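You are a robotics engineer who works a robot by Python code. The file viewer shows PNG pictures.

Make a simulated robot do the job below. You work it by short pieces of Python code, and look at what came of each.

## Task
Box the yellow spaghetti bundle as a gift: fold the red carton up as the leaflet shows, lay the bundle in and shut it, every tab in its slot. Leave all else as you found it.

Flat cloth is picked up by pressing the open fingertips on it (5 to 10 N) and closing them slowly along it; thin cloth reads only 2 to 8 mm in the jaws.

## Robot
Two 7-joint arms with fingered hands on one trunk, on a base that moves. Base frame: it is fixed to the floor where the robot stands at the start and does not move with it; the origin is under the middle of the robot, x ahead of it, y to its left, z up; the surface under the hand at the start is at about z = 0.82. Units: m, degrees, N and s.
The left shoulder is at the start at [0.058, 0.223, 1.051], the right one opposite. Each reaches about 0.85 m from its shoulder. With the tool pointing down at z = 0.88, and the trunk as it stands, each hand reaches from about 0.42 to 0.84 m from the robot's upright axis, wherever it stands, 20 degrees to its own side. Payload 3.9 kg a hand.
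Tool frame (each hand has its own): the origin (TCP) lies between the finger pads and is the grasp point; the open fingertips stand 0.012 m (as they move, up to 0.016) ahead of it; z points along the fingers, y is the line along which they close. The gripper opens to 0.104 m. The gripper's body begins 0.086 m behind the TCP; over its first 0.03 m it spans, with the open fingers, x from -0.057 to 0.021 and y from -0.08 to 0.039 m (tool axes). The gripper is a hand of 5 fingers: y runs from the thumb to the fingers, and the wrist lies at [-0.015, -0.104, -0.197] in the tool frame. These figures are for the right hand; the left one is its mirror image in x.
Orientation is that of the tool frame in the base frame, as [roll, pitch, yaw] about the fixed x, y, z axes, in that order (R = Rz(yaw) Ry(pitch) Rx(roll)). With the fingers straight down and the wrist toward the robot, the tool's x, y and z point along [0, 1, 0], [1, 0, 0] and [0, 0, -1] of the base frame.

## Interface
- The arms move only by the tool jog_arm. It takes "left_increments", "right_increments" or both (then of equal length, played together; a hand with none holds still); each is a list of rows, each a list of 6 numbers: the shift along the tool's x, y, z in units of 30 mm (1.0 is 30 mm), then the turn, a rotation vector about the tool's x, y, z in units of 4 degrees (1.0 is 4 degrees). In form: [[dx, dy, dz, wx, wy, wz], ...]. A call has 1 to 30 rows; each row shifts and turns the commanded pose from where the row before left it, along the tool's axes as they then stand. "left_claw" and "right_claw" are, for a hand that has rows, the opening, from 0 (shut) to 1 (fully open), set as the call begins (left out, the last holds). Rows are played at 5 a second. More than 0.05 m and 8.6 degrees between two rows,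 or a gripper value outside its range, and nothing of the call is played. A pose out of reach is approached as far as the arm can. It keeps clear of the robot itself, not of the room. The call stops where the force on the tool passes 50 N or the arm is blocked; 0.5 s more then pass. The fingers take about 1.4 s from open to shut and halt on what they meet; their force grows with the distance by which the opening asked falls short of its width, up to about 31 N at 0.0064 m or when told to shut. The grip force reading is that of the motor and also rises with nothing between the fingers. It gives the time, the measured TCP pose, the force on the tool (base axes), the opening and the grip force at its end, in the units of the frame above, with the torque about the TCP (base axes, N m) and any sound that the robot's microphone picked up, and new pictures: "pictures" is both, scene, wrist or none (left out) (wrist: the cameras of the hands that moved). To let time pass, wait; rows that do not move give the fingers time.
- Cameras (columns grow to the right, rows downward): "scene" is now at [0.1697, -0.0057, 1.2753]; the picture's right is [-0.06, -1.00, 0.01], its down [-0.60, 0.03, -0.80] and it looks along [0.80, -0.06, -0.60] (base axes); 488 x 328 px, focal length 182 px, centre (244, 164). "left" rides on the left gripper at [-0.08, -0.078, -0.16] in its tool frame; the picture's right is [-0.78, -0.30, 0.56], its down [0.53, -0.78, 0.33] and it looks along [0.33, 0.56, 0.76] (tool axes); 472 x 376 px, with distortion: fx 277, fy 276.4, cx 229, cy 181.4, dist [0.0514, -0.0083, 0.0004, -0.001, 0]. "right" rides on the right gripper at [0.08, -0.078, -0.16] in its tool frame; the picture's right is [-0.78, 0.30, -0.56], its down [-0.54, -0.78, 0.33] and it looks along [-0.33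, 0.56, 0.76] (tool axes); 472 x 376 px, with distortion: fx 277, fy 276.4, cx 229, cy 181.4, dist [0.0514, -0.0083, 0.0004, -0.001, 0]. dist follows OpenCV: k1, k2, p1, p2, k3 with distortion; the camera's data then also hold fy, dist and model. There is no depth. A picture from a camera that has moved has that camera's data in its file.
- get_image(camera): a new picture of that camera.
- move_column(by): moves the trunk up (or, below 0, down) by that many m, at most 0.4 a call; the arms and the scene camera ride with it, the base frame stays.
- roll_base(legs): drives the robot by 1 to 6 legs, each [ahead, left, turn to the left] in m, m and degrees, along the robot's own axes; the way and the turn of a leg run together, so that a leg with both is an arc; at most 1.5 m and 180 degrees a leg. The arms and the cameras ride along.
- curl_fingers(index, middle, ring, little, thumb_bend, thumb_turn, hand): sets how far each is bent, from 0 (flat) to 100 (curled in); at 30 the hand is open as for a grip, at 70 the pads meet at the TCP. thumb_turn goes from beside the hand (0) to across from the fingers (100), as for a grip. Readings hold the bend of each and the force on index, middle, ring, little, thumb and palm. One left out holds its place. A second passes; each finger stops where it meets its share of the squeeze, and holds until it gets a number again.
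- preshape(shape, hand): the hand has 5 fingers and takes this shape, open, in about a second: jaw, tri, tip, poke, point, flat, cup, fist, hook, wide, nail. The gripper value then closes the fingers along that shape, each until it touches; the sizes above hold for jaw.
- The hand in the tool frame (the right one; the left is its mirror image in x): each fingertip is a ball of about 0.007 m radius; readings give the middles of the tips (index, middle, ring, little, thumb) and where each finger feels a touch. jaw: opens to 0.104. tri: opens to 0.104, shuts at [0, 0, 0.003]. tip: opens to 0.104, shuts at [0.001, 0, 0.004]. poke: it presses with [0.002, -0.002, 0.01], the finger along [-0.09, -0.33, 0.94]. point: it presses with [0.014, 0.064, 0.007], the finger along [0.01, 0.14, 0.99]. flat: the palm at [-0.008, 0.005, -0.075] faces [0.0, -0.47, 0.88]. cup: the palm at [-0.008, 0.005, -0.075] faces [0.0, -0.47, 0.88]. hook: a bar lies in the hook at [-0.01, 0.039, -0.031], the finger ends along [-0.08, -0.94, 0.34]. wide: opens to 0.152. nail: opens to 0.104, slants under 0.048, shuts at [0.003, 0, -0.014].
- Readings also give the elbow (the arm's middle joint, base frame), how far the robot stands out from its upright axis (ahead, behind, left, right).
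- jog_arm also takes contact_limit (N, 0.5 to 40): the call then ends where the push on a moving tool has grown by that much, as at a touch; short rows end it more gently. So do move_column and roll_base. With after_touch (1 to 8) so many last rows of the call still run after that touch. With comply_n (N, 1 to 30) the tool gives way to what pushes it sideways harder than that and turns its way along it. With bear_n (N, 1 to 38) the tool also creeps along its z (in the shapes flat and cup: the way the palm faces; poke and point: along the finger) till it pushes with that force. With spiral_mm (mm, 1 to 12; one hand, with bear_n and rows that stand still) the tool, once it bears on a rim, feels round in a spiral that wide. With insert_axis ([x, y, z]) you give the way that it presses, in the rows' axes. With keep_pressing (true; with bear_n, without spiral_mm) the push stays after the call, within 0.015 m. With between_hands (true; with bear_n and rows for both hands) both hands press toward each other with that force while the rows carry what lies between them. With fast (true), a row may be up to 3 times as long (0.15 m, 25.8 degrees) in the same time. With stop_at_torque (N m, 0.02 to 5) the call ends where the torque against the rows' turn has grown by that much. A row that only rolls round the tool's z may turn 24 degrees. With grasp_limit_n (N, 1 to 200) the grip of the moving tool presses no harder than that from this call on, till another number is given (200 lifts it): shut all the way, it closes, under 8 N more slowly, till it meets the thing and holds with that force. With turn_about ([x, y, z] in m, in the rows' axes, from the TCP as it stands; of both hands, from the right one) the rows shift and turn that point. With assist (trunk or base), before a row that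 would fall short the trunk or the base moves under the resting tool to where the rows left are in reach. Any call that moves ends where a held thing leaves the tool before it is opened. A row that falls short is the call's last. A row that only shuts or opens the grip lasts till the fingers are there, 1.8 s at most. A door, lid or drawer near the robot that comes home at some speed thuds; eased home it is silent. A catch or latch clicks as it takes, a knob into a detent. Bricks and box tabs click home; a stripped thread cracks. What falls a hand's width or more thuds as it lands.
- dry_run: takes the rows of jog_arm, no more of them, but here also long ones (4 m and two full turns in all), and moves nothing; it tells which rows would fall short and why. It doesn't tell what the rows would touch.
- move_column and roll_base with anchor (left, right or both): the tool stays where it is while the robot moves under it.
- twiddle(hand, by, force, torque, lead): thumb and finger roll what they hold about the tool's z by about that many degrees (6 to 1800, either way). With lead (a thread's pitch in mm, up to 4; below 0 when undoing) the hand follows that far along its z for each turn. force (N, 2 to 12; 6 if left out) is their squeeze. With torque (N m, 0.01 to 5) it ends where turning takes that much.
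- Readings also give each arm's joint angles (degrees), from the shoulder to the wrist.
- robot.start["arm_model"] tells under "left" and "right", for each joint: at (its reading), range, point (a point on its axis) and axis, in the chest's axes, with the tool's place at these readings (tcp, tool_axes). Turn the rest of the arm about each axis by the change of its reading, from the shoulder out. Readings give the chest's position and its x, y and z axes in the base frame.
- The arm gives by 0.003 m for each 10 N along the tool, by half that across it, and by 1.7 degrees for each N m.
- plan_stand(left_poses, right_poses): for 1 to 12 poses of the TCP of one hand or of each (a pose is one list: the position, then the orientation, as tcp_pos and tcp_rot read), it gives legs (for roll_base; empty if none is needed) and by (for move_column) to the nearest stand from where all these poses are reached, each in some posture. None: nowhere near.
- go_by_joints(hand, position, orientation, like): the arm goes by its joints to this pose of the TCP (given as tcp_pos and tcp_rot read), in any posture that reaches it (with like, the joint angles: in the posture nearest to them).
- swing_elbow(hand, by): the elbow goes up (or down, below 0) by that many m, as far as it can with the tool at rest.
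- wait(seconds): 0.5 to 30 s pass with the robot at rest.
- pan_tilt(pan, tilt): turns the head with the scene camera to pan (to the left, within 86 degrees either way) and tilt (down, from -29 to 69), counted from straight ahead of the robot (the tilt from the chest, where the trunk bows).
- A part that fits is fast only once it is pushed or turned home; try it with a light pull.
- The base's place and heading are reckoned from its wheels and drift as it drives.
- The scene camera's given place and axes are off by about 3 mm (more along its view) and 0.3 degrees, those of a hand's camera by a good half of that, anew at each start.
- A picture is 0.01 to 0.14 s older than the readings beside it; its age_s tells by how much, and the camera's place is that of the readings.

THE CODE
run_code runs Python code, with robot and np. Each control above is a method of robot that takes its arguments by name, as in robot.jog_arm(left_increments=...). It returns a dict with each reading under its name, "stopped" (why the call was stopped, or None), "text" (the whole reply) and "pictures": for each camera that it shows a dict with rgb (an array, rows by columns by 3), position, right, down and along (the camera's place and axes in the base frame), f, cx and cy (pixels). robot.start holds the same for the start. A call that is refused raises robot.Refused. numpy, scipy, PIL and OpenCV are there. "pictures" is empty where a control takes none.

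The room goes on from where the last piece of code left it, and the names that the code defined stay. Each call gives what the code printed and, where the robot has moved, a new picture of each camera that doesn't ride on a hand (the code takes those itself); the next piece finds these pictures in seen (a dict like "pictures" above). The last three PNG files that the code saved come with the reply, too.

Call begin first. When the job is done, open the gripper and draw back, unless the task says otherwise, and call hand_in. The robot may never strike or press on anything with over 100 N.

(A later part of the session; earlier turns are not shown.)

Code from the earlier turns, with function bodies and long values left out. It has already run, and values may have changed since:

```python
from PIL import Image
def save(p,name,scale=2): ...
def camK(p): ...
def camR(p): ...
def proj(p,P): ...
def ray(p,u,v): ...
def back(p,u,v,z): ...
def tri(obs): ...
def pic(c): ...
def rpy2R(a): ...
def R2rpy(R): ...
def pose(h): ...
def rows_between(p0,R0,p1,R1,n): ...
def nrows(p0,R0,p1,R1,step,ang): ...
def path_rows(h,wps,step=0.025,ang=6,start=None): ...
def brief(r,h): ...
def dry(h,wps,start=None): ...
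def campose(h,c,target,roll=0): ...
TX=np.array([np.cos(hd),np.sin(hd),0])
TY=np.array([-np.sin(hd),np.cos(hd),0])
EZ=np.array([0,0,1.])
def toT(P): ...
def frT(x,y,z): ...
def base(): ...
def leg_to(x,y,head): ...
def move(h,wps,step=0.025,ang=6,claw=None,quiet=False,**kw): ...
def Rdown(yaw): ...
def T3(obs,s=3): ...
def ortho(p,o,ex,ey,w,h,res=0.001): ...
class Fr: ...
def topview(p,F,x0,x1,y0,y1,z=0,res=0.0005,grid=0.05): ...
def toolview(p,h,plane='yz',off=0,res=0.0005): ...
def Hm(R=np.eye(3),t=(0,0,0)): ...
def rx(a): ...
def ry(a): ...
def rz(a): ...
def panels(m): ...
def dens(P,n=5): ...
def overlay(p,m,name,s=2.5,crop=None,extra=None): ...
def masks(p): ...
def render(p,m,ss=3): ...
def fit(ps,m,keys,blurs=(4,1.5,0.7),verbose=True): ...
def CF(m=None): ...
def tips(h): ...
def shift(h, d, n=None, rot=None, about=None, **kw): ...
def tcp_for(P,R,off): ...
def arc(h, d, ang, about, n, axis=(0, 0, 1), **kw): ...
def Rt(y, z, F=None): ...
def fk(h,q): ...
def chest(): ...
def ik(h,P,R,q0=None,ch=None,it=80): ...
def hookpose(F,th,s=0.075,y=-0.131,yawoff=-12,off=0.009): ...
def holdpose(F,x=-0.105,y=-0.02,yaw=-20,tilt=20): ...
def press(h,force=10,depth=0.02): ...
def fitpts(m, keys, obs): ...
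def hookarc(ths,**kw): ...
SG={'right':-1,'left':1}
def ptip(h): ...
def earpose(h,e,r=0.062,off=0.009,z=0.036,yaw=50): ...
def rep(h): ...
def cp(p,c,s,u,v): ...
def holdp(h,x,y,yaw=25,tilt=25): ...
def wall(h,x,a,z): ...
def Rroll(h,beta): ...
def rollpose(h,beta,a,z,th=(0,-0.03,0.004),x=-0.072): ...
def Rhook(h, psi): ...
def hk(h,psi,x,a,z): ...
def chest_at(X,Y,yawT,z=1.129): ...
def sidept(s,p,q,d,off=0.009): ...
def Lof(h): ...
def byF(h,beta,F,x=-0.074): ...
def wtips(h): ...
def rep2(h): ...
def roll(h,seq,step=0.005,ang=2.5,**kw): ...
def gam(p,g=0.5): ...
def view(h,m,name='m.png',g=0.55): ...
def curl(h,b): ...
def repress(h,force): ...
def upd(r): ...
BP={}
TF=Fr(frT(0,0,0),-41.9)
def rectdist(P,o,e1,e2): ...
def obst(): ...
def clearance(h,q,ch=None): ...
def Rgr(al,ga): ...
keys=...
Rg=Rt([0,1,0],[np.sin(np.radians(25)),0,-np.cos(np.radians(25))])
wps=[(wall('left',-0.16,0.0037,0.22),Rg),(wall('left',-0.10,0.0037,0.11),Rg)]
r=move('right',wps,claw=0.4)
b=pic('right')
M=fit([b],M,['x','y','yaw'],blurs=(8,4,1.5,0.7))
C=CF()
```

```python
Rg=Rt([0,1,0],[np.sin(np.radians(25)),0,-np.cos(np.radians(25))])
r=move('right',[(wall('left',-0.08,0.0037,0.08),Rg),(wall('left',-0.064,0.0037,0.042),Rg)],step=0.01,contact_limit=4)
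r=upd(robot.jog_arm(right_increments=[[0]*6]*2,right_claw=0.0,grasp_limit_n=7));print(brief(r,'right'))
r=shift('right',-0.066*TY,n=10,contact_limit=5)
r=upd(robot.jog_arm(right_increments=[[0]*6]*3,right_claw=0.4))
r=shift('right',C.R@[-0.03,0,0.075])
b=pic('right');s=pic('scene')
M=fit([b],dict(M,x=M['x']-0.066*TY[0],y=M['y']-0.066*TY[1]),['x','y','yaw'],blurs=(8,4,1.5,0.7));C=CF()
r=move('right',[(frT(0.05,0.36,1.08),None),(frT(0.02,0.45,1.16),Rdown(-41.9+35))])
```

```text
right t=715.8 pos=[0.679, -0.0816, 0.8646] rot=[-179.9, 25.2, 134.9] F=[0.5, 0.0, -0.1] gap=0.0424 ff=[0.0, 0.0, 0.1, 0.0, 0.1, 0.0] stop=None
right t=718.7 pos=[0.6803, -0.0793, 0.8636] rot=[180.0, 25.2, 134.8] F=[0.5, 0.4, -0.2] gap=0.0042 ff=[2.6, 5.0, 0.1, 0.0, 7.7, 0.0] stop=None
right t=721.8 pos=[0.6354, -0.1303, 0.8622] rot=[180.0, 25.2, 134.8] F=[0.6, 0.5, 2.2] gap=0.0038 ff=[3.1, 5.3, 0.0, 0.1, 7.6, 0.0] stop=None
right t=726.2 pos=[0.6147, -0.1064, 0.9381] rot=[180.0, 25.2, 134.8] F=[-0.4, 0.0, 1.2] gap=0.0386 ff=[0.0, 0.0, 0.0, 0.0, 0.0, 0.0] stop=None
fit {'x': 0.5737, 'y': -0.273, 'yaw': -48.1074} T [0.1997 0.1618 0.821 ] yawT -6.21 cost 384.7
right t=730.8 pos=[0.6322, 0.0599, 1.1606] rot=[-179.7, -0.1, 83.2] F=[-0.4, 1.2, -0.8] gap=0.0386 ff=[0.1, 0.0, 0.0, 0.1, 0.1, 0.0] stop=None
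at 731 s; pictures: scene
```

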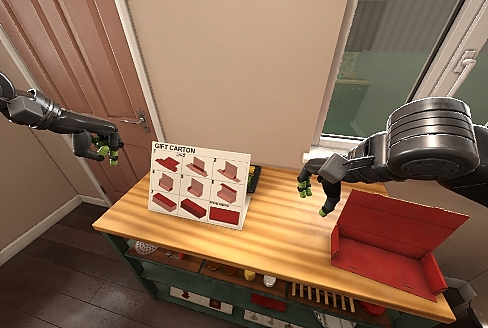

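```python
t=frT(-0.36,0.60,0)
l,turn=leg_to(t[0],t[1],-41.9+40)
r=upd(robot.roll_base(legs=[[l[0],l[1],0],[0,0,turn]],contact_limit=10));print(r['stopped'],base(),toT([*base()[:2],0]))
r=upd(robot.move_column(by=-0.07));print(r['chest position'],r['stands out'])
print(toT(r['right_tcp_pos']),toT(r['right_elbow']),clearance('right',r['right_joint angles']))
upd(robot.pan_tilt(pan=-25,tilt=35))
upd(robot.preshape(shape='jaw',hand='right'))
RG=Rgr(20,20)
def safe(h,wps,claw=None,step=0.02,**kw):
    for w in wps:
        q,e,el,mg=ik(h,*w);c=clearance(h,q)
        r=move(h,[w],claw=claw,quiet=True,step=step,**kw);c=clearance(h,r[h+'_joint angles'])
        print('T',toT(r[h+'_tcp_pos']).round(4),'el',toT(r[h+'_elbow']).round(2),'F',r[h+'_force'],r[h+'_finger forces'],{k:c[k] for k in ('leaf','lid','table')},r['stopped'])
        if r['stopped'] or min(c['leaf'][0],c['lid'][0])<0.008: print('HALT');break
    return r
wps=[(frT(0.15,0.55,1.12),RG),(frT(0.30,0.54,1.08),RG),(frT(0.42,0.58,1.02),RG)]
print(dry('right',wps+[(frT(0.489,0.65,0.93),RG),(frT(0.489,0.715,0.845),RG)]))
r=safe('right',wps,claw=0.68)
b=pic('right');overlay(b,None,'b.png',2.5,extra=np.array(list(BP.values())));
```

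```text
None [ 0.4501  0.4302 -2.5   ] [-0.3619  0.6026  0.    ]
[0.4374, 0.4291, 1.1516] [0.464, 0.385, 0.598, 0.512]
[-0.0031  0.7419  1.0909] [0.1297 0.4409 1.1302] {'leaf': (0.2, 'upper'), 'gus': (0.267, 'hand'), 'lid': (0.121, 'upper'), 'table': (0.252, 'upper'), 'wall': (0.401, 'upper'), 'sill': (0.403, 'upper')}
right hand would fall short: row 2, 3 (row 2: joint 4 at its end (1 is at the shoulder); short by 0.055 m and 15.0 degrees; another posture of the arm reaches the last pose; with assist the robot looks for a place from which the rows are in reach)
right fingertips at the last pose, as now bent (base frame): [[1.202, -0.085, 0.864], [1.194, -0.098, 0.858], [1.181, -0.109, 0.854], [1.161, -0.12, 0.862], [1.117, -0.017, 0.823]]
T [0.063  0.6594 1.104 ] el [0.1  0.31 1.14] F [0.7, 0.7, 0.2] [0.0, 0.1, 0.0, 0.0, 0.0, 0.1] {'leaf': (0.208, 'hand'), 'lid': (0.088, 'upper'), 'table': (0.261, 'upper')} None
T [0.2997 0.5402 1.0785] el [0.   0.19 1.17] F [0.7, 0.2, -0.2] [0.0, 0.0, 0.1, 0.1, 0.1, 0.0] {'leaf': (0.136, 'hand'), 'lid': (0.152, 'fore'), 'table': (0.291, 'upper')} None
T [0.4203 0.5814 1.0192] el [0.07 0.26 1.12] F [0.1, -0.3, 0.4] [0.0, 0.0, 0.0, 0.0, 0.0, 0.0] {'leaf': (0.064, 'cam'), 'lid': (0.068, 'fore'), 'table': (0.235, 'upper')} None
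at 749 s; pictures: scene, b.png
```

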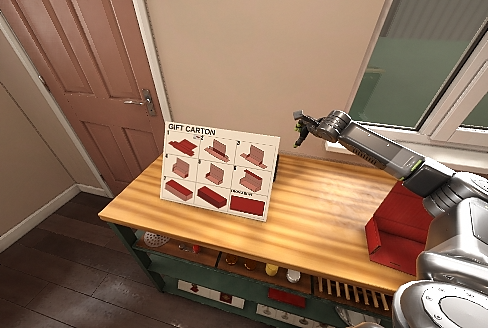

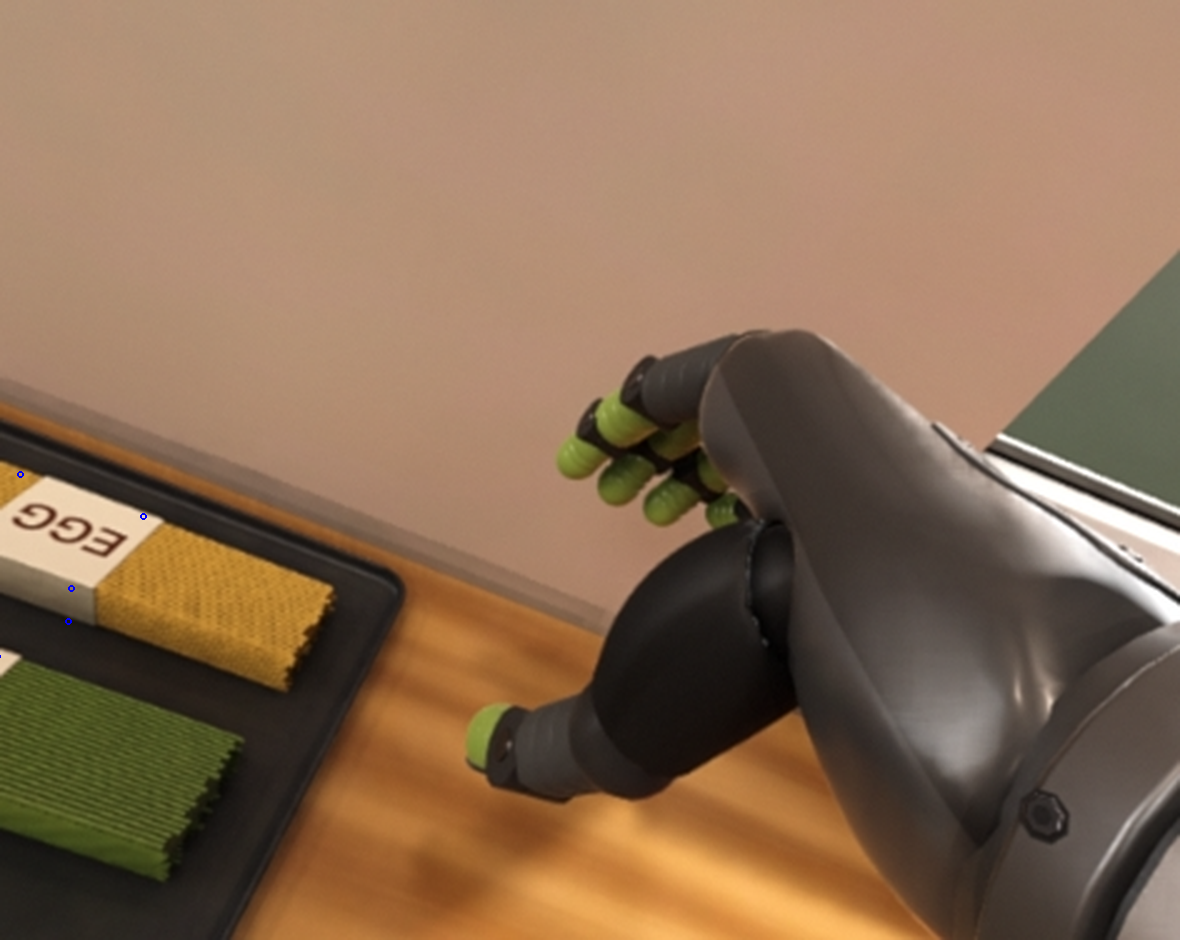

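```python
for n,u,v,z in (('far R',163,519,0.852),('near R',96,586,0.852),('far L',46,476,0.852),('near R bot',96,625,0.825),('end far',335,590,0.852),('end near bot',286,692,0.825),('G far R',21,658,0.852),('G end far',243,739,0.852)):
    print(n,toT(back(b,u/2.5,v/2.5,z)))
B3=b
for gy,al,ga in ((0.70,5,20),(0.70,5,25),(0.70,8,25),(0.60,5,25)):
    q,e,el,mg=ik('right',frT(0.489,gy,0.842),Rgr(al,ga));c=clearance('right',q);print('  ',gy,al,ga,q.round(0),round(e,4),toT(el).round(2),c['leaf'],c['lid'],c['table'])
RG=Rgr(6,22)
r=safe('right',[(frT(0.47,0.60,0.97),RG),(frT(0.485,0.64,0.92),RG)])
b=pic('right');B4=b;overlay(b,None,'b.png',2.5);print(np.array(r['right_fingertips'])*1000)
```

```text
far R [0.5183 0.7607 0.852 ]
near R [0.4716 0.7591 0.852 ]
far L [0.5171 0.8194 0.852 ]
near R bot [0.4694 0.7585 0.825 ]
end far [0.5162 0.6672 0.852 ]
end near bot [0.4713 0.6655 0.825 ]
G far R [0.4313 0.7584 0.852 ]
G end far [0.4313 0.665  0.852 ]
   0.7 5 20 [ 68.  38. -58.  38.  51. -40.  49.] 0.0 [0.11 0.46 1.05] (0.036, 'fore') (0.128, 'upper') (0.068, 'hand')
   0.7 5 25 [ 67.  40. -57.  39.  56. -36.  47.] 0.0 [0.11 0.45 1.05] (0.05, 'fore') (0.119, 'upper') (0.064, 'hand')
   0.7 8 25 [ 65.  41. -58.  43.  51. -34.  53.] 0.0 [0.11 0.44 1.04] (0.051, 'fore') (0.112, 'upper') (0.063, 'hand')
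   0.6 5 25 [ 60.  53. -55.  49.  66. -35.  41.] 0.0 [0.1  0.37 1.05] (0.112, 'cam') (0.058, 'fore') (0.064, 'hand')
T [0.4686 0.6001 0.9709] el [0.11 0.33 1.1 ] F [-0.6, 0.2, -0.7] [0.1, 0.1, 0.0, 0.0, 0.0, 0.0] {'leaf': (0.086, 'cam'), 'lid': (0.056, 'fore'), 'table': (0.197, 'hand')} None
T [0.4861 0.6395 0.9204] el [0.11 0.38 1.08] F [-0.5, 0.1, -0.3] [0.0, 0.1, 0.1, 0.0, 0.0, 0.0] {'leaf': (0.055, 'wrist'), 'lid': (0.071, 'upper'), 'table': (0.147, 'hand')} None
[[  6.1  42.1   4. ]
 [-10.5  43.7   3.8]
 [-27.8  43.4  -0.3]
 [-41.8  45.5 -12.8]
 [ -0.3 -43.1   3.4]]
at 752 s; pictures: scene, b.png
```

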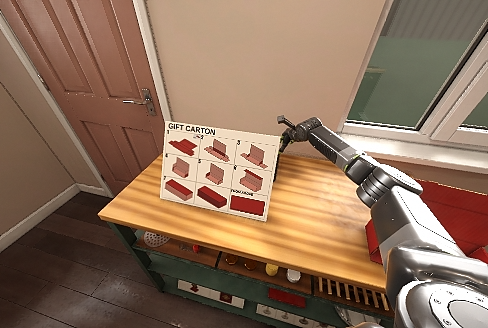

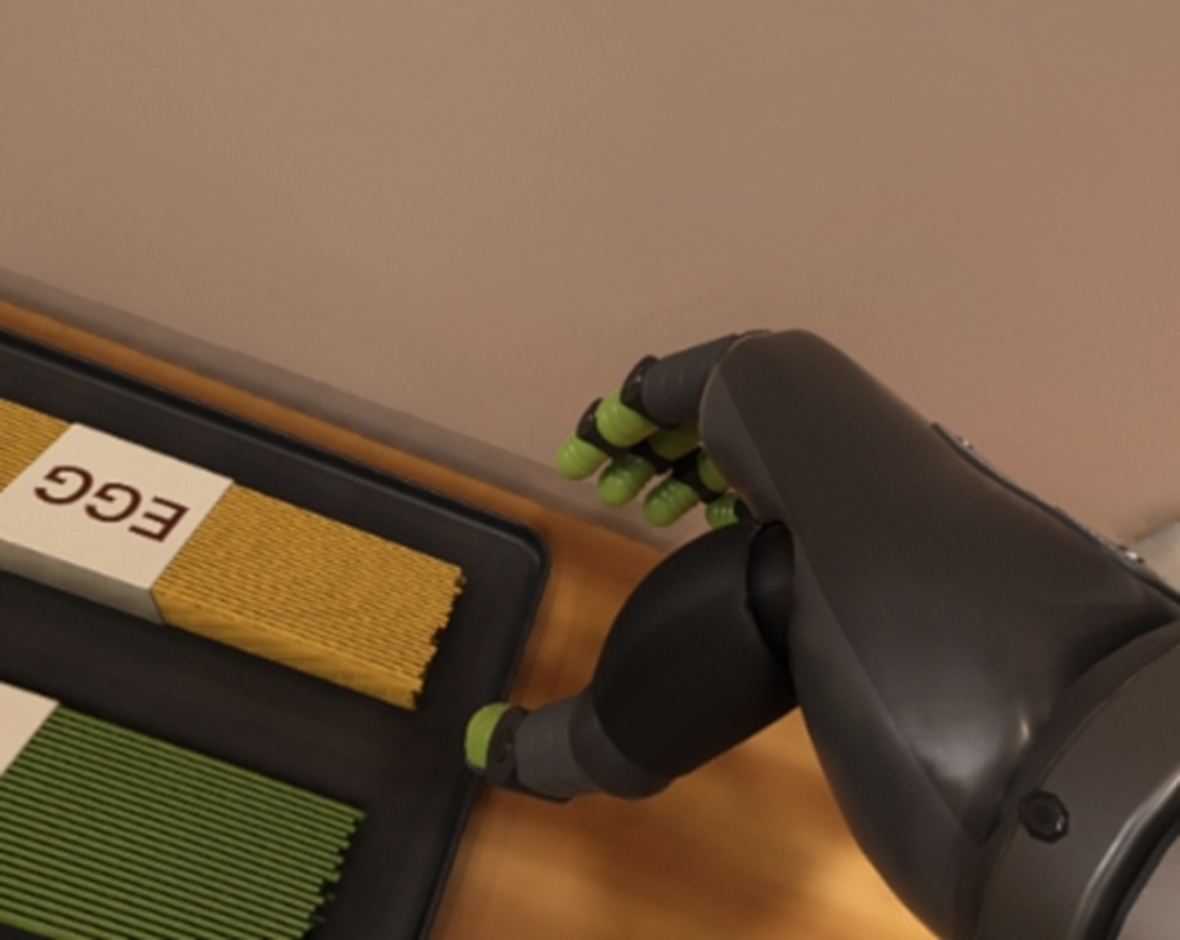

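```python
for n,p1,p2 in (('far R',(163,519),(233,481)),('near R',(96,586),(153,592)),('far L',(46,476),(75,423)),('bot',(96,625),(164,623)),('G far',(21,658),(58,701))):
    X,e=T3([(B3,*p1),(B4,*p2)],2.5);print(n,toT(X),e,toT(back(B4,p2[0]/2.5,p2[1]/2.5,0.852)))
print('rim',toT(back(B4,549/2.5,560/2.5,0.83)),toT(back(B4,300/2.5,437/2.5,0.83)),toT(back(B4,450/2.5,870/2.5,0.83)))
def obst():
    pn=panels(M);l0=pn['back'][0][0];l1=pn['back'][0][3];top=pn['flap'][0][1]
    return {'leaf':(frT(0.134,0.640,0.82),frT(0.285,0.640,1.082)-frT(0.134,0.640,0.82),0.44*TY),
     'lid':(l0,l1-l0,top-pn['back'][0][0]),'table':(frT(0.01,0,0.82),0.58*TX,1.23*TY)}
r=safe('right',[(frT(0.494,0.675,0.895),RG),(frT(0.4945,0.703,0.875),RG)],claw=0.63,step=0.01)
b=pic('right');overlay(b,None,'b.png',2.5,extra=tips('right')-[0,0,0.032]);print([toT(t).round(4) for t in tips('right')])
```

```text
far R [0.5101 0.7554 0.863 ] [[-0.3, -0.1], [0.4, 0.1]] [0.5158 0.7606 0.852 ]
near R [0.4647 0.7533 0.8633] [[-0.0, -0.0], [0.1, 0.0]] [0.4685 0.7583 0.852 ]
far L [0.5105 0.8133 0.8609] [[-0.1, -0.1], [0.1, 0.1]] [0.5152 0.8196 0.852 ]
bot [0.4683 0.7584 0.827 ] [[-0.7, -0.2], [1.0, 0.2]] [0.4607 0.7493 0.852 ]
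G far [0.431  0.759  0.8526] [[-0.9, -0.3], [1.3, 0.3]] [0.431  0.7601 0.852 ]
rim [0.5464 0.6389 0.83  ] [0.5587 0.7593 0.83  ] [0.4281 0.6357 0.83  ]
T [0.493  0.6757 0.8958] el [0.12 0.42 1.07] F [1.0, 0.3, 0.5] [0.1, 0.0, 0.0, 0.0, 0.0, 0.0] {'leaf': (0.034, 'wrist'), 'lid': (0.094, 'upper'), 'table': (0.123, 'hand')} None
T [0.495  0.7031 0.8731] el [0.12 0.45 1.06] F [-0.8, 0.5, 0.1] [0.0, 0.0, 0.0, 0.1, 0.0, 0.0] {'leaf': (0.025, 'fore'), 'lid': (0.12, 'upper'), 'table': (0.101, 'hand')} None
[array([0.5337, 0.7097, 0.8756]), array([0.5356, 0.6937, 0.8695]), array([0.5351, 0.6772, 0.8662]), array([0.5375, 0.6596, 0.8729]), array([0.4542, 0.7039, 0.866 ])]
at 755 s; pictures: scene, b.png
```

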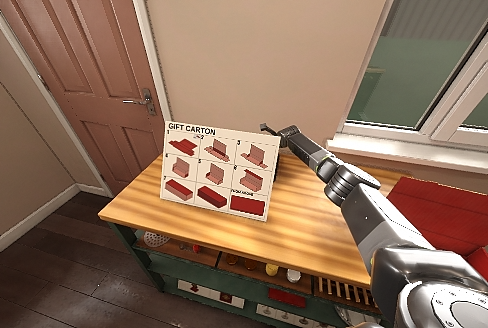

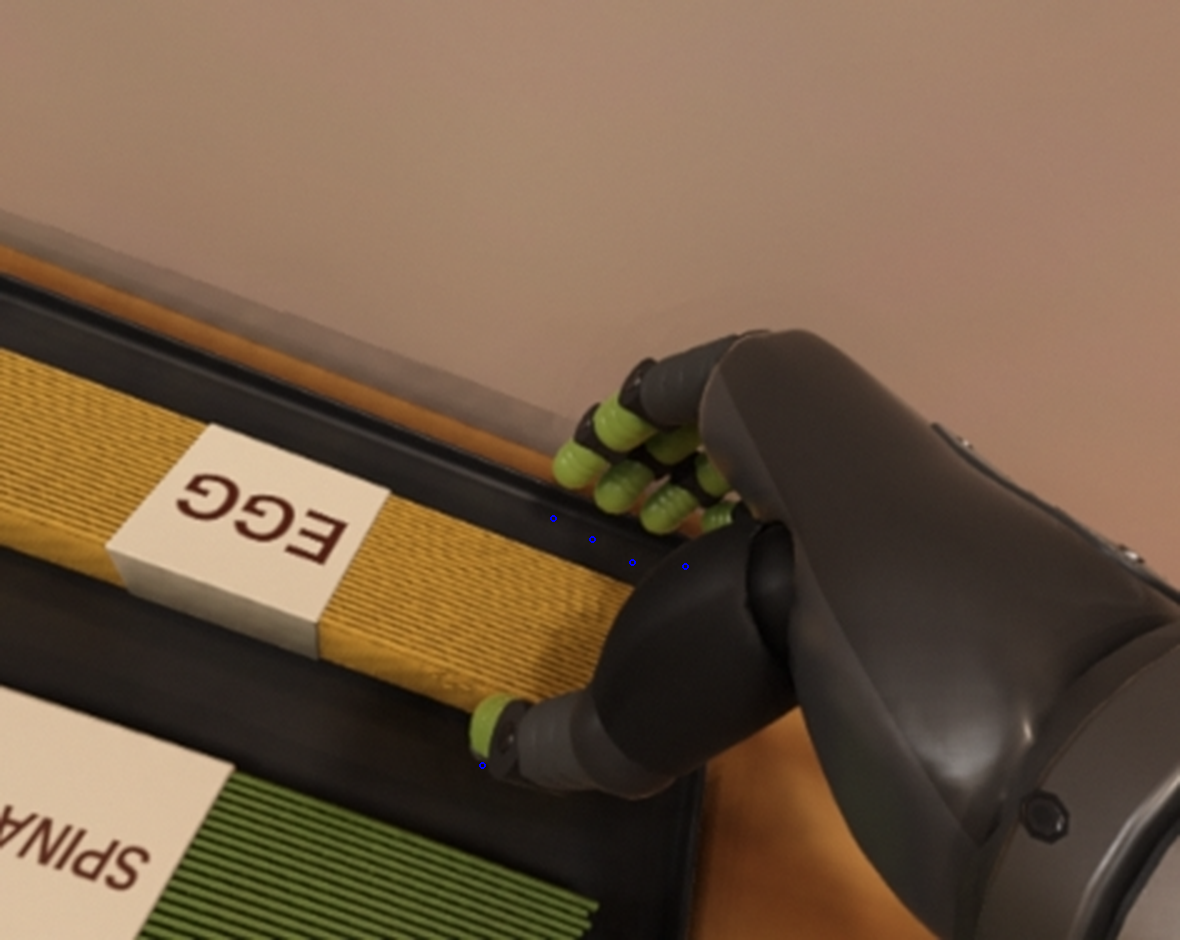

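```python
r=safe('right',[(frT(0.4925,0.703,0.8445),RG)],step=0.004,contact_limit=3)
r=upd(robot.jog_arm(right_increments=[[0]*6]*2,right_claw=0.0,grasp_limit_n=14));print(brief(r,'right'),r['right_gripper_force'])
r=upd(robot.wait(seconds=0.6));print(brief(r,'right'));print([toT(t).round(4) for t in tips('right')])
r=arc('right',[0,0,0.016],-4,pose('right')[0],5,axis=TX,hold=2);print(r['right_torque'],r.get('right_mean force'))
b=pic('right');overlay(b,None,'b.png',2.5);
```

```text
T [0.493  0.7028 0.8453] el [0.11 0.45 1.05] F [0.7, -0.2, 0.1] [0.0, 0.0, 0.0, 0.0, 0.0, 0.1] {'leaf': (0.031, 'fore'), 'lid': (0.125, 'upper'), 'table': (0.071, 'hand')} None
right t=758.5 pos=[1.1531, -0.0662, 0.8454] rot=[173.4, -22.2, 50.5] F=[-0.4, -0.8, 0.8] gap=0.0415 ff=[7.4, 3.5, 2.1, 0.1, 13.5, 0.0] stop=None 13.9
right t=759.1 pos=[1.1531, -0.0662, 0.8454] rot=[173.5, -22.2, 50.5] F=[-0.2, -0.7, 0.1] gap=0.0414 ff=[7.4, 3.5, 2.1, 0.1, 13.4, 0.0] stop=None
[array([0.5196, 0.7099, 0.8465]), array([0.5217, 0.6939, 0.8409]), array([0.5203, 0.6771, 0.8373]), array([0.5171, 0.6589, 0.8429]), array([0.4622, 0.7035, 0.839 ])]
right t=760.5 pos=[1.1537, -0.0651, 0.8619] rot=[173.6, -18.1, 50.4] F=[0.3, 0.0, -2.8] gap=0.0407 ff=[7.6, 3.5, 2.0, 0.1, 13.1, 0.0] stop=None
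[0.01, 0.05, -0.01] [0.13, 0.43, -1.84]
at 761 s; pictures: scene, b.png
```

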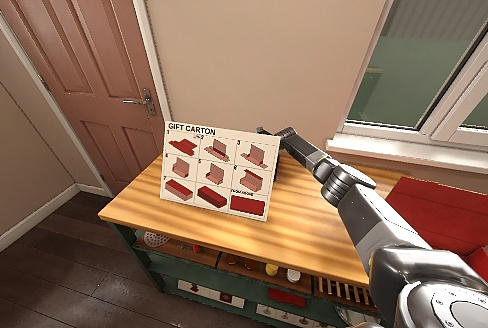

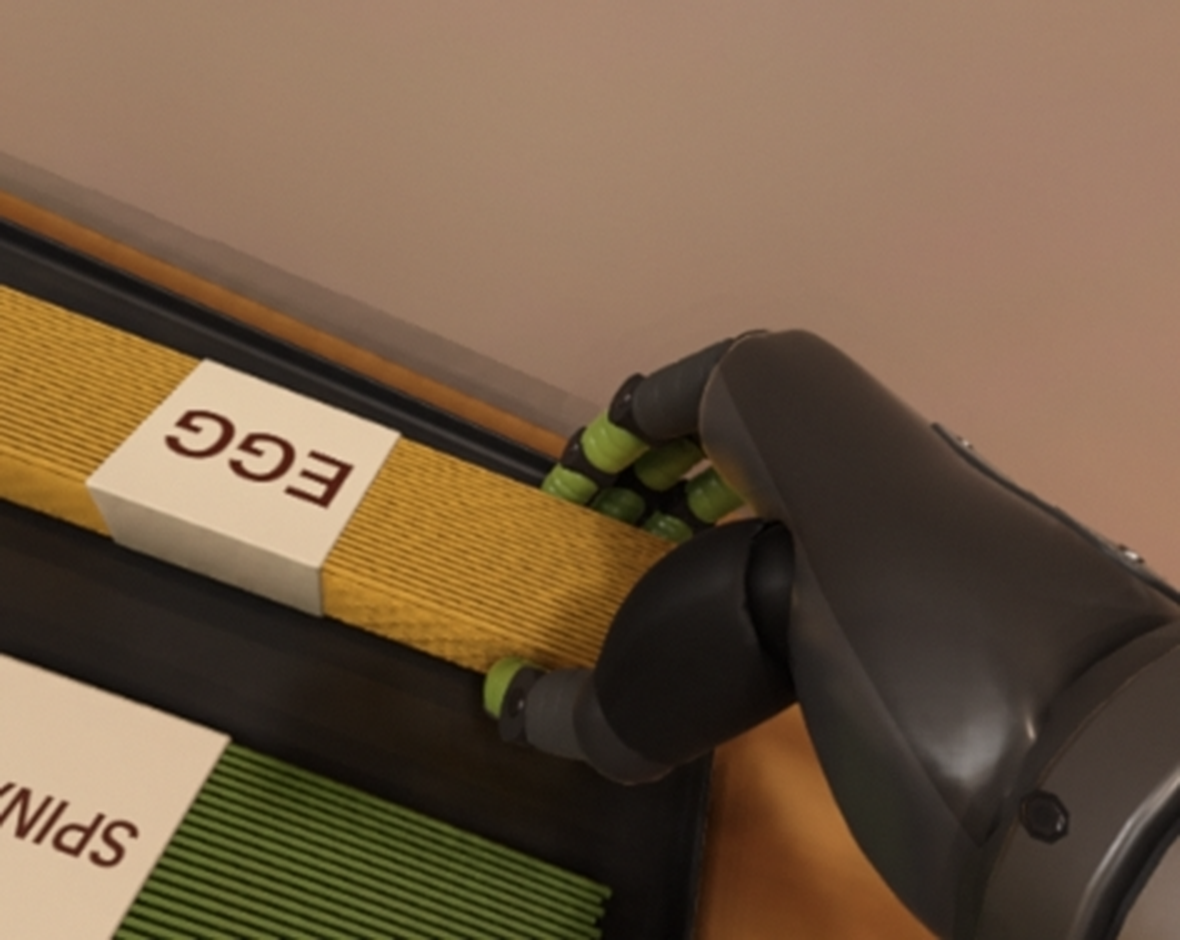

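```python
r=arc('right',[0,0,0.006],-1.5,pose('right')[0],2,axis=TX)
for i in range(2):
    r=shift('right',-0.055*TY,n=8,contact_limit=6);c=clearance('right',r['right_joint angles']);print(toT(r['right_tcp_pos']),c)
b=pic('right');overlay(b,None,'a.png',1.6);
for i in range(5):
    r=arc('right',[0,0,-0.003],0.75,pose('right')[0],1,axis=TX,hold=3);print(r.get('right_mean force'))
    if r['right_mean force'][2]>-0.4: break
b=pic('right');overlay(b,None,'b.png',1.6);
```

```text
right t=761.2 pos=[1.1533, -0.0661, 0.8678] rot=[174.1, -16.5, 50.4] F=[0.0, 0.3, -1.8] gap=0.0409 ff=[7.4, 3.5, 2.0, 0.0, 13.1, 0.0] stop=None
right t=764.0 pos=[1.1161, -0.1068, 0.8666] rot=[174.1, -16.6, 50.4] F=[0.5, -0.4, -2.1] gap=0.0403 ff=[7.3, 3.7, 2.0, 0.0, 12.9, 0.1] stop=None
[0.4925 0.6477 0.8666] {'leaf': (0.052, 'wrist'), 'lid': (0.086, 'upper'), 'table': (0.096, 'hand')}
right t=766.5 pos=[1.0788, -0.1473, 0.8668] rot=[174.1, -16.6, 50.4] F=[-0.4, -0.7, -1.9] gap=0.0402 ff=[7.3, 3.6, 2.1, 0.1, 13.0, 0.1] stop=None
[0.4918 0.5926 0.8668] {'leaf': (0.087, 'wrist'), 'lid': (0.059, 'fore'), 'table': (0.096, 'hand')}
right t=767.5 pos=[1.0792, -0.1485, 0.8638] rot=[173.8, -17.2, 50.6] F=[0.3, 0.4, -1.9] gap=0.0402 ff=[7.4, 3.4, 2.6, 0.0, 13.6, 0.0] stop=None
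[-0.03, 0.19, -1.96]
right t=768.3 pos=[1.0805, -0.1488, 0.861] rot=[173.6, -18.0, 50.8] F=[0.1, 0.1, -1.7] gap=0.0402 ff=[7.5, 3.3, 2.5, 0.0, 13.4, 0.0] stop=None
[-0.07, 0.03, -2.28]
right t=769.2 pos=[1.079, -0.1467, 0.8576] rot=[173.8, -18.7, 50.7] F=[0.4, 0.4, -1.0] gap=0.0402 ff=[7.5, 3.3, 2.3, 0.0, 13.3, 0.0] stop=None
[-0.43, -0.4, -1.79]
right t=770.1 pos=[1.0797, -0.1466, 0.8559] rot=[173.5, -19.3, 50.9] F=[-0.3, 0.7, -1.2] gap=0.0402 ff=[7.4, 3.3, 2.2, 0.1, 13.4, 0.0] stop=None
[0.21, 0.37, -1.34]
right t=771.0 pos=[1.079, -0.1485, 0.8555] rot=[173.7, -20.4, 50.7] F=[0.9, 0.7, 2.8] gap=0.0402 ff=[7.9, 3.8, 2.4, 0.1, 14.0, 0.0] stop=None
[0.57, 0.38, 2.19]
at 771 s; pictures: scene, a.png, b.png
```

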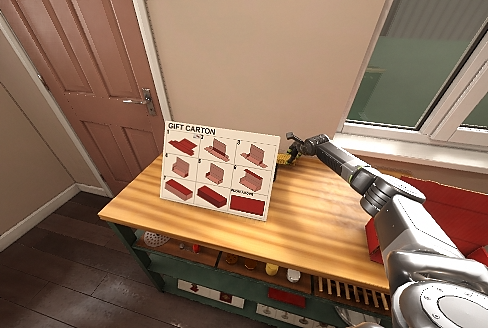

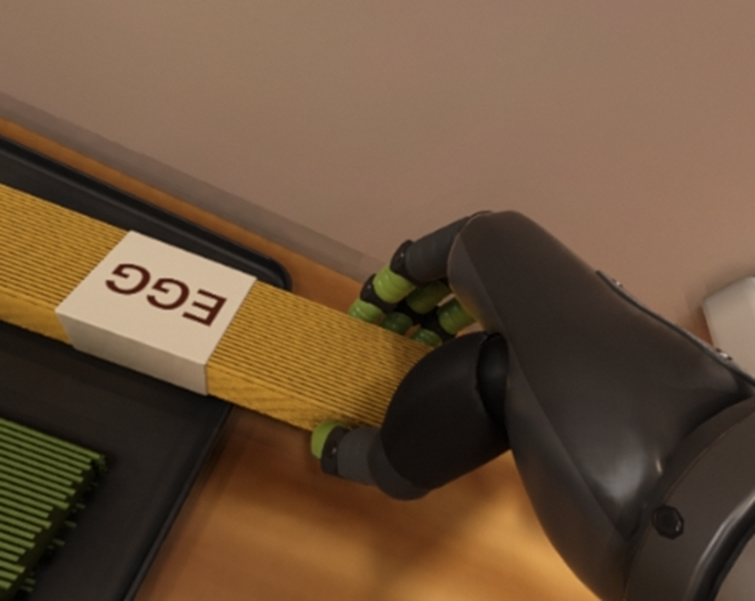

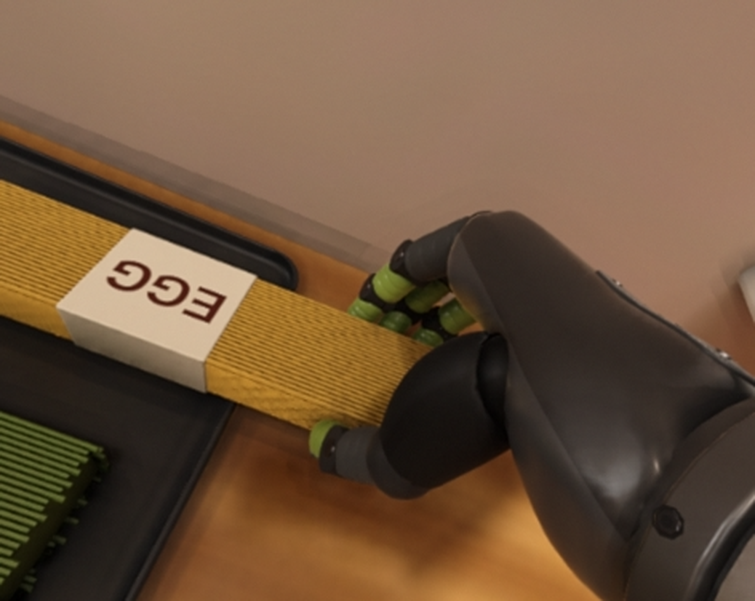

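```python
r=shift('right',[0,0,0.001],n=1,hold=1)
r=upd(robot.jog_arm(right_increments=[[0]*6]*4,right_claw=0.63))
r=shift('right',[0,0,0.03],n=4)
RG=Rgr(6,16)
r=safe('right',[(frT(0.4925,0.64,0.888),RG),(frT(0.4925,0.683,0.882),RG)],step=0.01)
b=pic('right');overlay(b,None,'b.png',2,extra=tips('right')-[0,0,0.031]);
```

```text
right t=771.5 pos=[1.079, -0.1484, 0.8557] rot=[173.6, -20.4, 50.7] F=[1.2, 0.4, 2.6] gap=0.0401 ff=[7.9, 3.8, 2.5, 0.0, 14.0, 0.0] stop=None
right t=775.5 pos=[1.0792, -0.147, 0.8838] rot=[173.8, -20.3, 50.6] F=[0.5, 0.5, 0.1] gap=0.0672 ff=[0.0, 0.0, 0.1, 0.1, 0.0, 0.0] stop=None
T [0.4917 0.6407 0.8881] el [0.12 0.4  1.07] F [0.8, -0.6, 0.0] [0.1, 0.1, 0.0, 0.0, 0.0, 0.0] {'leaf': (0.044, 'wrist'), 'lid': (0.082, 'upper'), 'table': (0.119, 'hand')} None
T [0.4926 0.6803 0.8798] el [0.12 0.44 1.06] F [-0.4, 0.1, 0.8] [0.0, 0.0, 0.0, 0.0, 0.0, 0.0] {'leaf': (0.026, 'fore'), 'lid': (0.109, 'upper'), 'table': (0.112, 'hand')} None
at 779 s; pictures: scene, b.png
```

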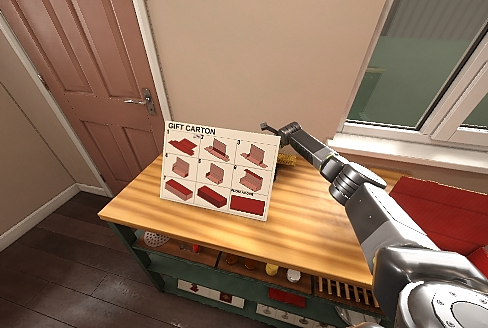

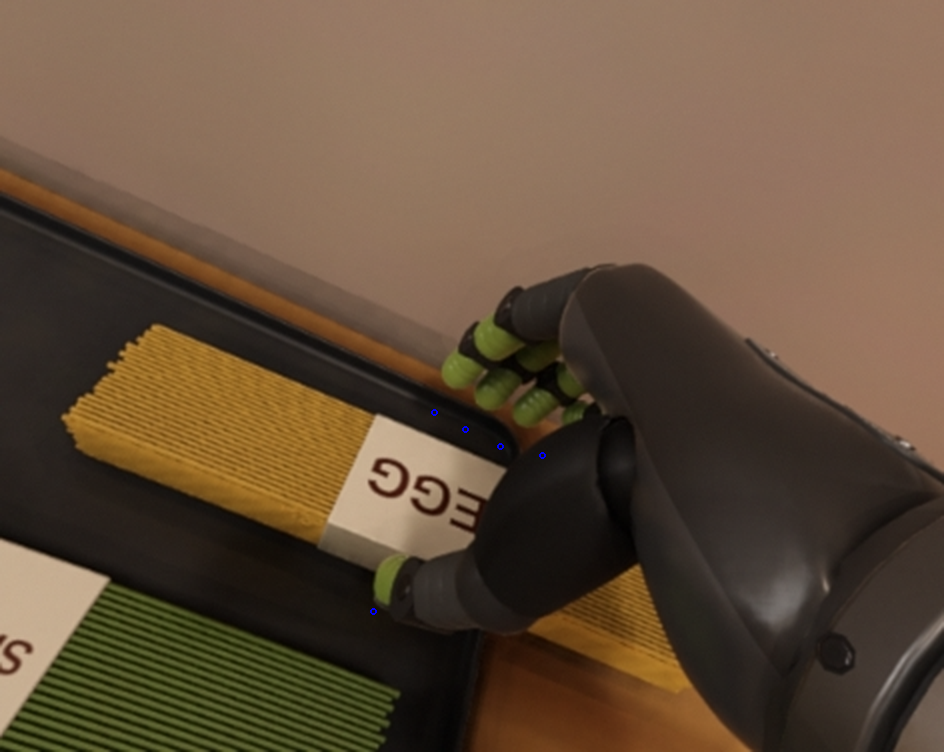

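```python
print(toT(back(b,376/2,414/2,0.857)),toT(back(b,325/2,522/2,0.857)))
r=safe('right',[(frT(0.492,0.684,0.849),RG)],step=0.004,contact_limit=3)
r=upd(robot.jog_arm(right_increments=[[0]*6]*2,right_claw=0.0,grasp_limit_n=18));print(brief(r,'right'),r['right_gripper_force'])
r=upd(robot.wait(seconds=0.6));print([toT(t).round(4) for t in tips('right')])
b0=pic('right')
r=shift('right',[0,0,0.02],n=4);r=shift('right',np.array([0,0,0.025])-0.015*TY,n=4,hold=3);print(r['right_mean force'],r['right_torque'],clearance('right',r['right_joint angles']))
b=pic('right');Image.fromarray(np.hstack([overlay(b0,None,None,1.6),overlay(b,None,None,1.6)])).save('b.png')
```

```text
[0.5154 0.7098 0.857 ] [0.4679 0.7099 0.857 ]
T [0.492  0.6855 0.8494] el [0.12 0.45 1.05] F [0.2, -0.3, -0.7] [0.0, 0.0, 0.0, 0.0, 0.1, 0.0] {'leaf': (0.029, 'fore'), 'lid': (0.119, 'upper'), 'table': (0.081, 'hand')} None
right t=783.0 pos=[1.1406, -0.0784, 0.8489] rot=[173.9, -16.0, 49.7] F=[0.8, 0.2, 0.1] gap=0.0405 ff=[8.3, 5.5, 2.7, 0.1, 16.7, 0.1] stop=None 18.2
[array([0.5189, 0.6923, 0.8497]), array([0.5182, 0.676 , 0.8446]), array([0.5185, 0.6583, 0.8449]), array([0.5325, 0.6412, 0.8531]), array([0.4613, 0.6869, 0.8431])]
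right t=785.3 pos=[1.1408, -0.0798, 0.8692] rot=[173.5, -16.2, 49.8] F=[-0.7, 0.2, -3.3] gap=0.0397 ff=[8.4, 5.4, 2.7, 0.0, 16.5, 0.0] stop=None
right t=786.8 pos=[1.1307, -0.0895, 0.8969] rot=[173.5, -16.2, 49.8] F=[0.0, 0.4, -4.0] gap=0.0396 ff=[8.2, 5.8, 3.2, 0.1, 17.4, 0.1] stop=None
[-0.19, -0.15, -3.32] [0.05, 0.01, 0.02] {'leaf': (0.027, 'wrist'), 'lid': (0.097, 'upper'), 'table': (0.126, 'hand')}
at 787 s; pictures: scene, b.png
```

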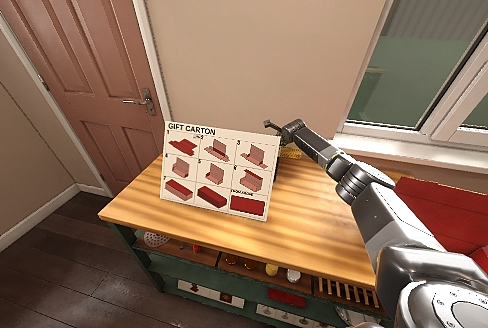

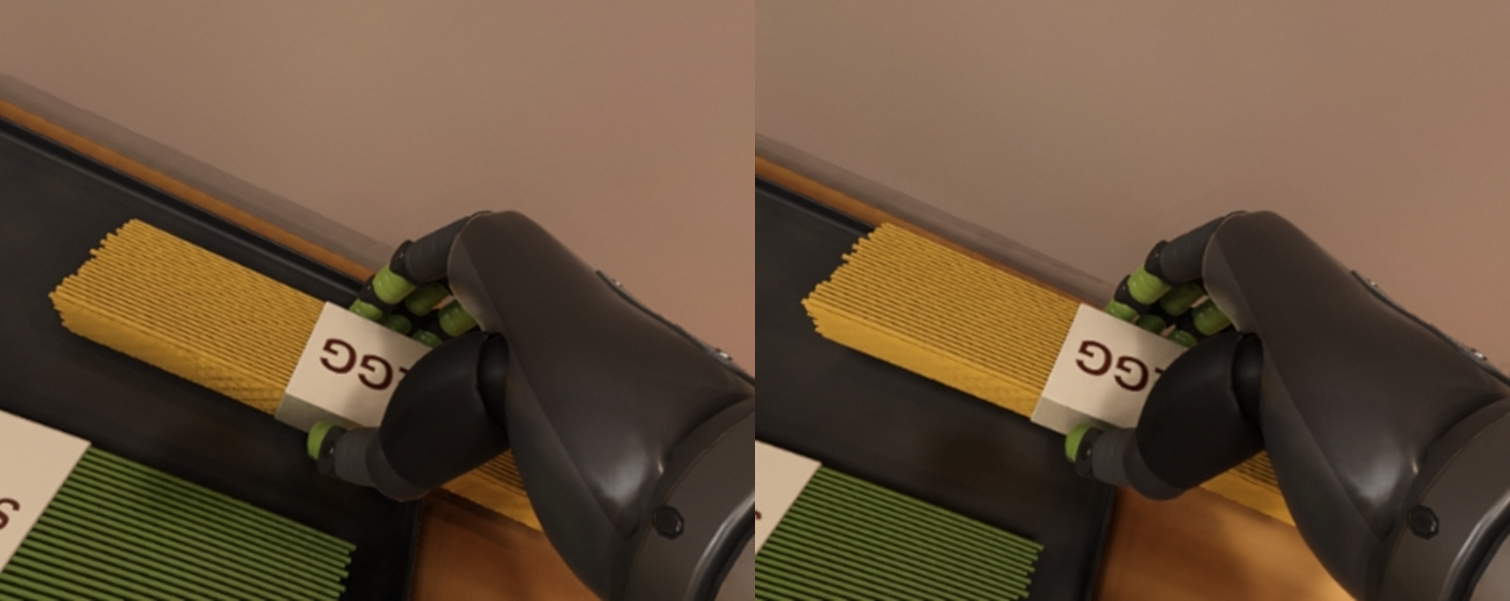

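```python
r=safe('right',[(frT(0.485,0.63,0.95),RG),(frT(0.47,0.58,1.04),RG),(frT(0.44,0.53,1.14),RG),(frT(0.33,0.49,1.17),RG)],step=0.015)
b=pic('right');overlay(b,None,'b.png',1.6)
print(r['right_joint angles'],r['stands out'])
```

```text
T [0.4858 0.6296 0.9492] el [0.12 0.38 1.09] F [0.0, 0.0, -4.2] [8.3, 5.6, 3.0, 0.1, 17.1, 0.0] {'leaf': (0.047, 'wrist'), 'lid': (0.073, 'upper'), 'table': (0.18, 'hand')} None
T [0.4705 0.5814 1.0397] el [0.11 0.34 1.12] F [0.5, 0.7, -3.8] [8.6, 5.4, 2.6, 0.0, 16.4, 0.1] {'leaf': (0.128, 'cam'), 'lid': (0.07, 'upper'), 'table': (0.239, 'upper')} None
T [0.4394 0.5289 1.1397] el [0.1  0.31 1.15] F [0.3, 0.0, -3.3] [8.6, 5.4, 2.4, 0.1, 16.6, 0.0] {'leaf': (0.219, 'hand'), 'lid': (0.092, 'upper'), 'table': (0.272, 'upper')} None
T [0.3291 0.4897 1.1714] el [0.06 0.24 1.15] F [-0.1, -0.4, -3.3] [8.6, 5.5, 2.2, 0.0, 16.6, 0.1] {'leaf': (0.223, 'hand'), 'lid': (0.126, 'upper'), 'table': (0.275, 'upper')} None
[88.3, 82.1, -46.9, 97.1, 68.5, -89.4, 51.6] [0.501, 0.386, 0.597, 0.607]
at 795 s; pictures: scene, b.png
```

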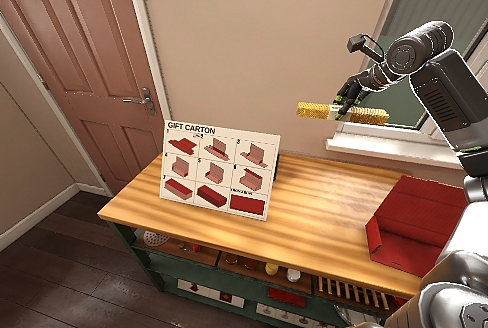

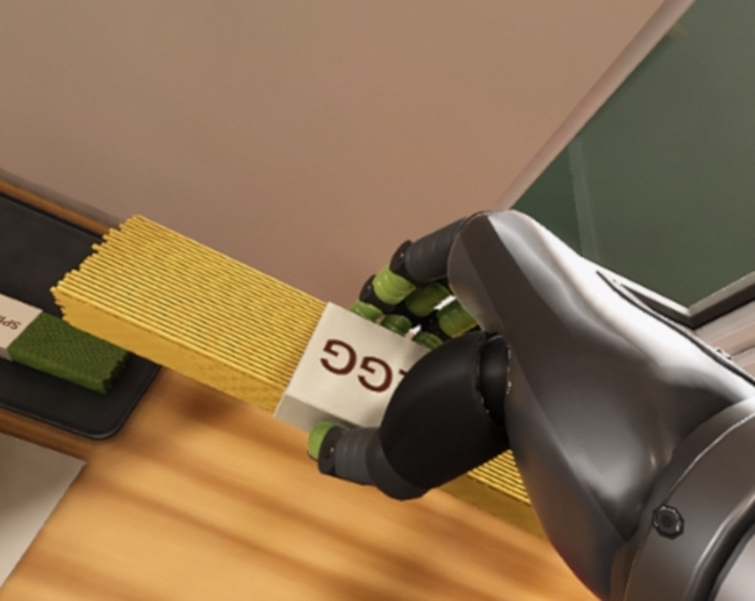

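```python
r=upd(robot.roll_base(legs=[[0,0,-20]]));print(r['stopped'],base(),toT(r['right_tcp_pos']),toT(r['right_elbow']))
r=move('right',[(frT(0.15,0.42,1.17),RG)],step=0.015)
r=upd(robot.roll_base(legs=[[0,0,-24]]));print(r['stopped'],base(),toT(r['right_tcp_pos']),toT(r['right_elbow']),toT(r['left_tcp_pos']))
RB=Rgr(6,19)
r=move('right',[(frT(0.09,0.46,1.16),RB)],step=0.015);print(r['right_joint angles'],r['stands out'])
t=frT(-0.44,0.22,0)
l,turn=leg_to(t[0],t[1],-41.9-5)
r=upd(robot.roll_base(legs=[[l[0],l[1],0]]));print(r['stopped'],base(),toT([*base()[:2],0]),toT(r['right_tcp_pos']),toT(r['right_elbow']),toT(r['left_tcp_pos']))
upd(robot.pan_tilt(pan=0,tilt=42))
upd(robot.preshape(shape='fist',hand='left'))
r=move('left',[(frT(0.0,0.44,1.02),Rdown(-41.9-50))])
a=pic('left');s=pic('scene')
M=fit([a],M,['x','y','yaw'],blurs=(10,5,1.5,0.7));C=CF();overlay(gam(a,0.8),M,'a.png',2)
```

```text
None [  0.4505   0.4306 -21.8   ] [0.253  0.2658 1.1696] [-0.0918  0.1157  1.1602]
right t=800.2 pos=[0.7107, -0.0464, 1.1683] rot=[173.8, -15.8, 49.9] F=[0.0, -0.3, -3.4] gap=0.0389 ff=[8.5, 5.5, 2.4, 0.0, 16.6, 0.0] stop=None
None [  0.4498   0.4273 -44.9   ] [0.0365 0.2342 1.1672] [-0.2768  0.0545  1.1585] [0.0721 0.9349 1.1306]
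right t=805.9 pos=[0.6926, 0.0236, 1.1594] rot=[173.7, -19.0, 50.1] F=[-1.0, 0.4, -3.6] gap=0.0389 ff=[8.4, 5.7, 2.3, 0.0, 16.2, 0.0] stop=None
[92.2, 44.6, -50.9, 117.8, 73.1, -91.7, 69.3] [0.518, 0.386, 0.598, 0.518]
None [  0.1375   0.1993 -44.9   ] [-0.4403  0.222   0.    ] [0.0079 0.0813 1.1602] [-0.1941 -0.232   1.1568] [-0.0112  0.5561  1.1291]
left t=814.0 pos=[0.6107, 0.0677, 1.0197] rot=[-179.9, -0.1, -1.8] F=[0.1, -0.3, 0.8] gap=0.0 ff=[0.1, 0.0, 0.0, 0.1, 0.1, 0.0] stop=None
fit {'x': 0.5763, 'y': -0.2716, 'yaw': -47.5908} T [0.2007 0.1645 0.821 ] yawT -5.69 cost 125.5
at 814 s; pictures: scene, a.png
```

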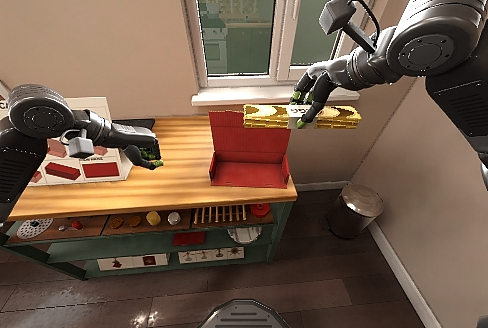

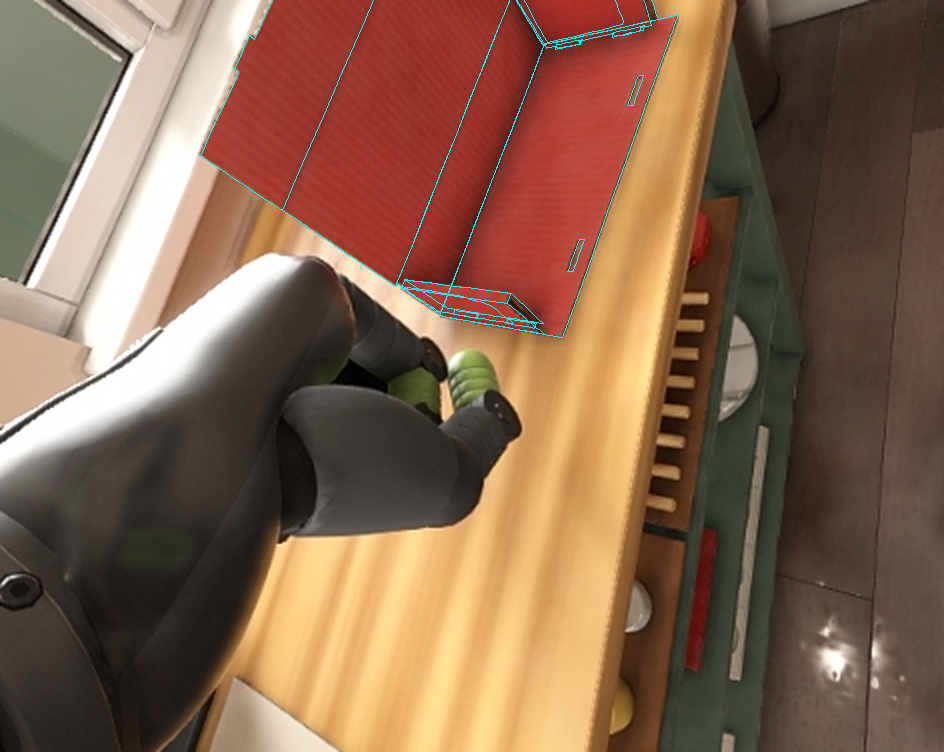

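```python
Pg=frT(0.492,0.6855,0.849);Rg0=Rgr(6,16)
Bc=Rg0.T@(frT(0.4905,0.680,0.8445)-Pg);BR=Rg0.T@TF.R@rx(-2.9)
def bundle_pts(h='right'):
    P,R=pose(h);return np.array([P+R@(Bc+BR@[a*0.0235,b*0.1235,c*0.0138]) for a in (-1,1) for b in (-1,1) for c in (-1,1)])
def bpose(x,y,z,pitch=0):
    R=C.R@ry(pitch)@BR.T;return C.w(x,y,z)-R@Bc,R
wps=[bpose(-0.17,-0.02,0.25),bpose(-0.10,0,0.11)]
print(dry('right',wps+[bpose(-0.062,0,0.016)]))
r=move('right',wps,step=0.015);print(toT(r['right_elbow']),clearance('right',r['right_joint angles']))
r=move('left',[(frT(0.02,0.43,1.0),Rdown(-41.9-60)@rx(-15))])
a=pic('left');b=pic('right');s=pic('scene')
overlay(gam(a,0.8),M,'a.png',2,extra=bundle_pts());overlay(gam(b,0.8),M,'b.png',2,extra=bundle_pts());
```

```text
every row is in reach
right fingertips at the last pose, as now bent (base frame): [[0.563, -0.237, 0.843], [0.552, -0.249, 0.838], [0.538, -0.26, 0.836], [0.535, -0.283, 0.844], [0.521, -0.2, 0.836]]
right t=818.5 pos=[0.5156, -0.1957, 0.9362] rot=[173.4, -18.8, 44.3] F=[-0.3, -0.1, -3.2] gap=0.0387 ff=[8.9, 4.9, 2.1, 0.1, 16.1, 0.0] stop=None
[-0.1535 -0.1546  1.0514] {'leaf': (0.466, 'cam'), 'lid': (0.07, 'hand'), 'table': (0.165, 'hand')}
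left t=820.4 pos=[0.6179, 0.0475, 0.9995] rot=[164.9, 0.0, -11.9] F=[0.7, 0.2, -0.1] gap=0.0 ff=[0.1, 0.0, 0.0, 0.1, 0.0, 0.0] stop=None
at 820 s; pictures: scene, a.png, b.png
```

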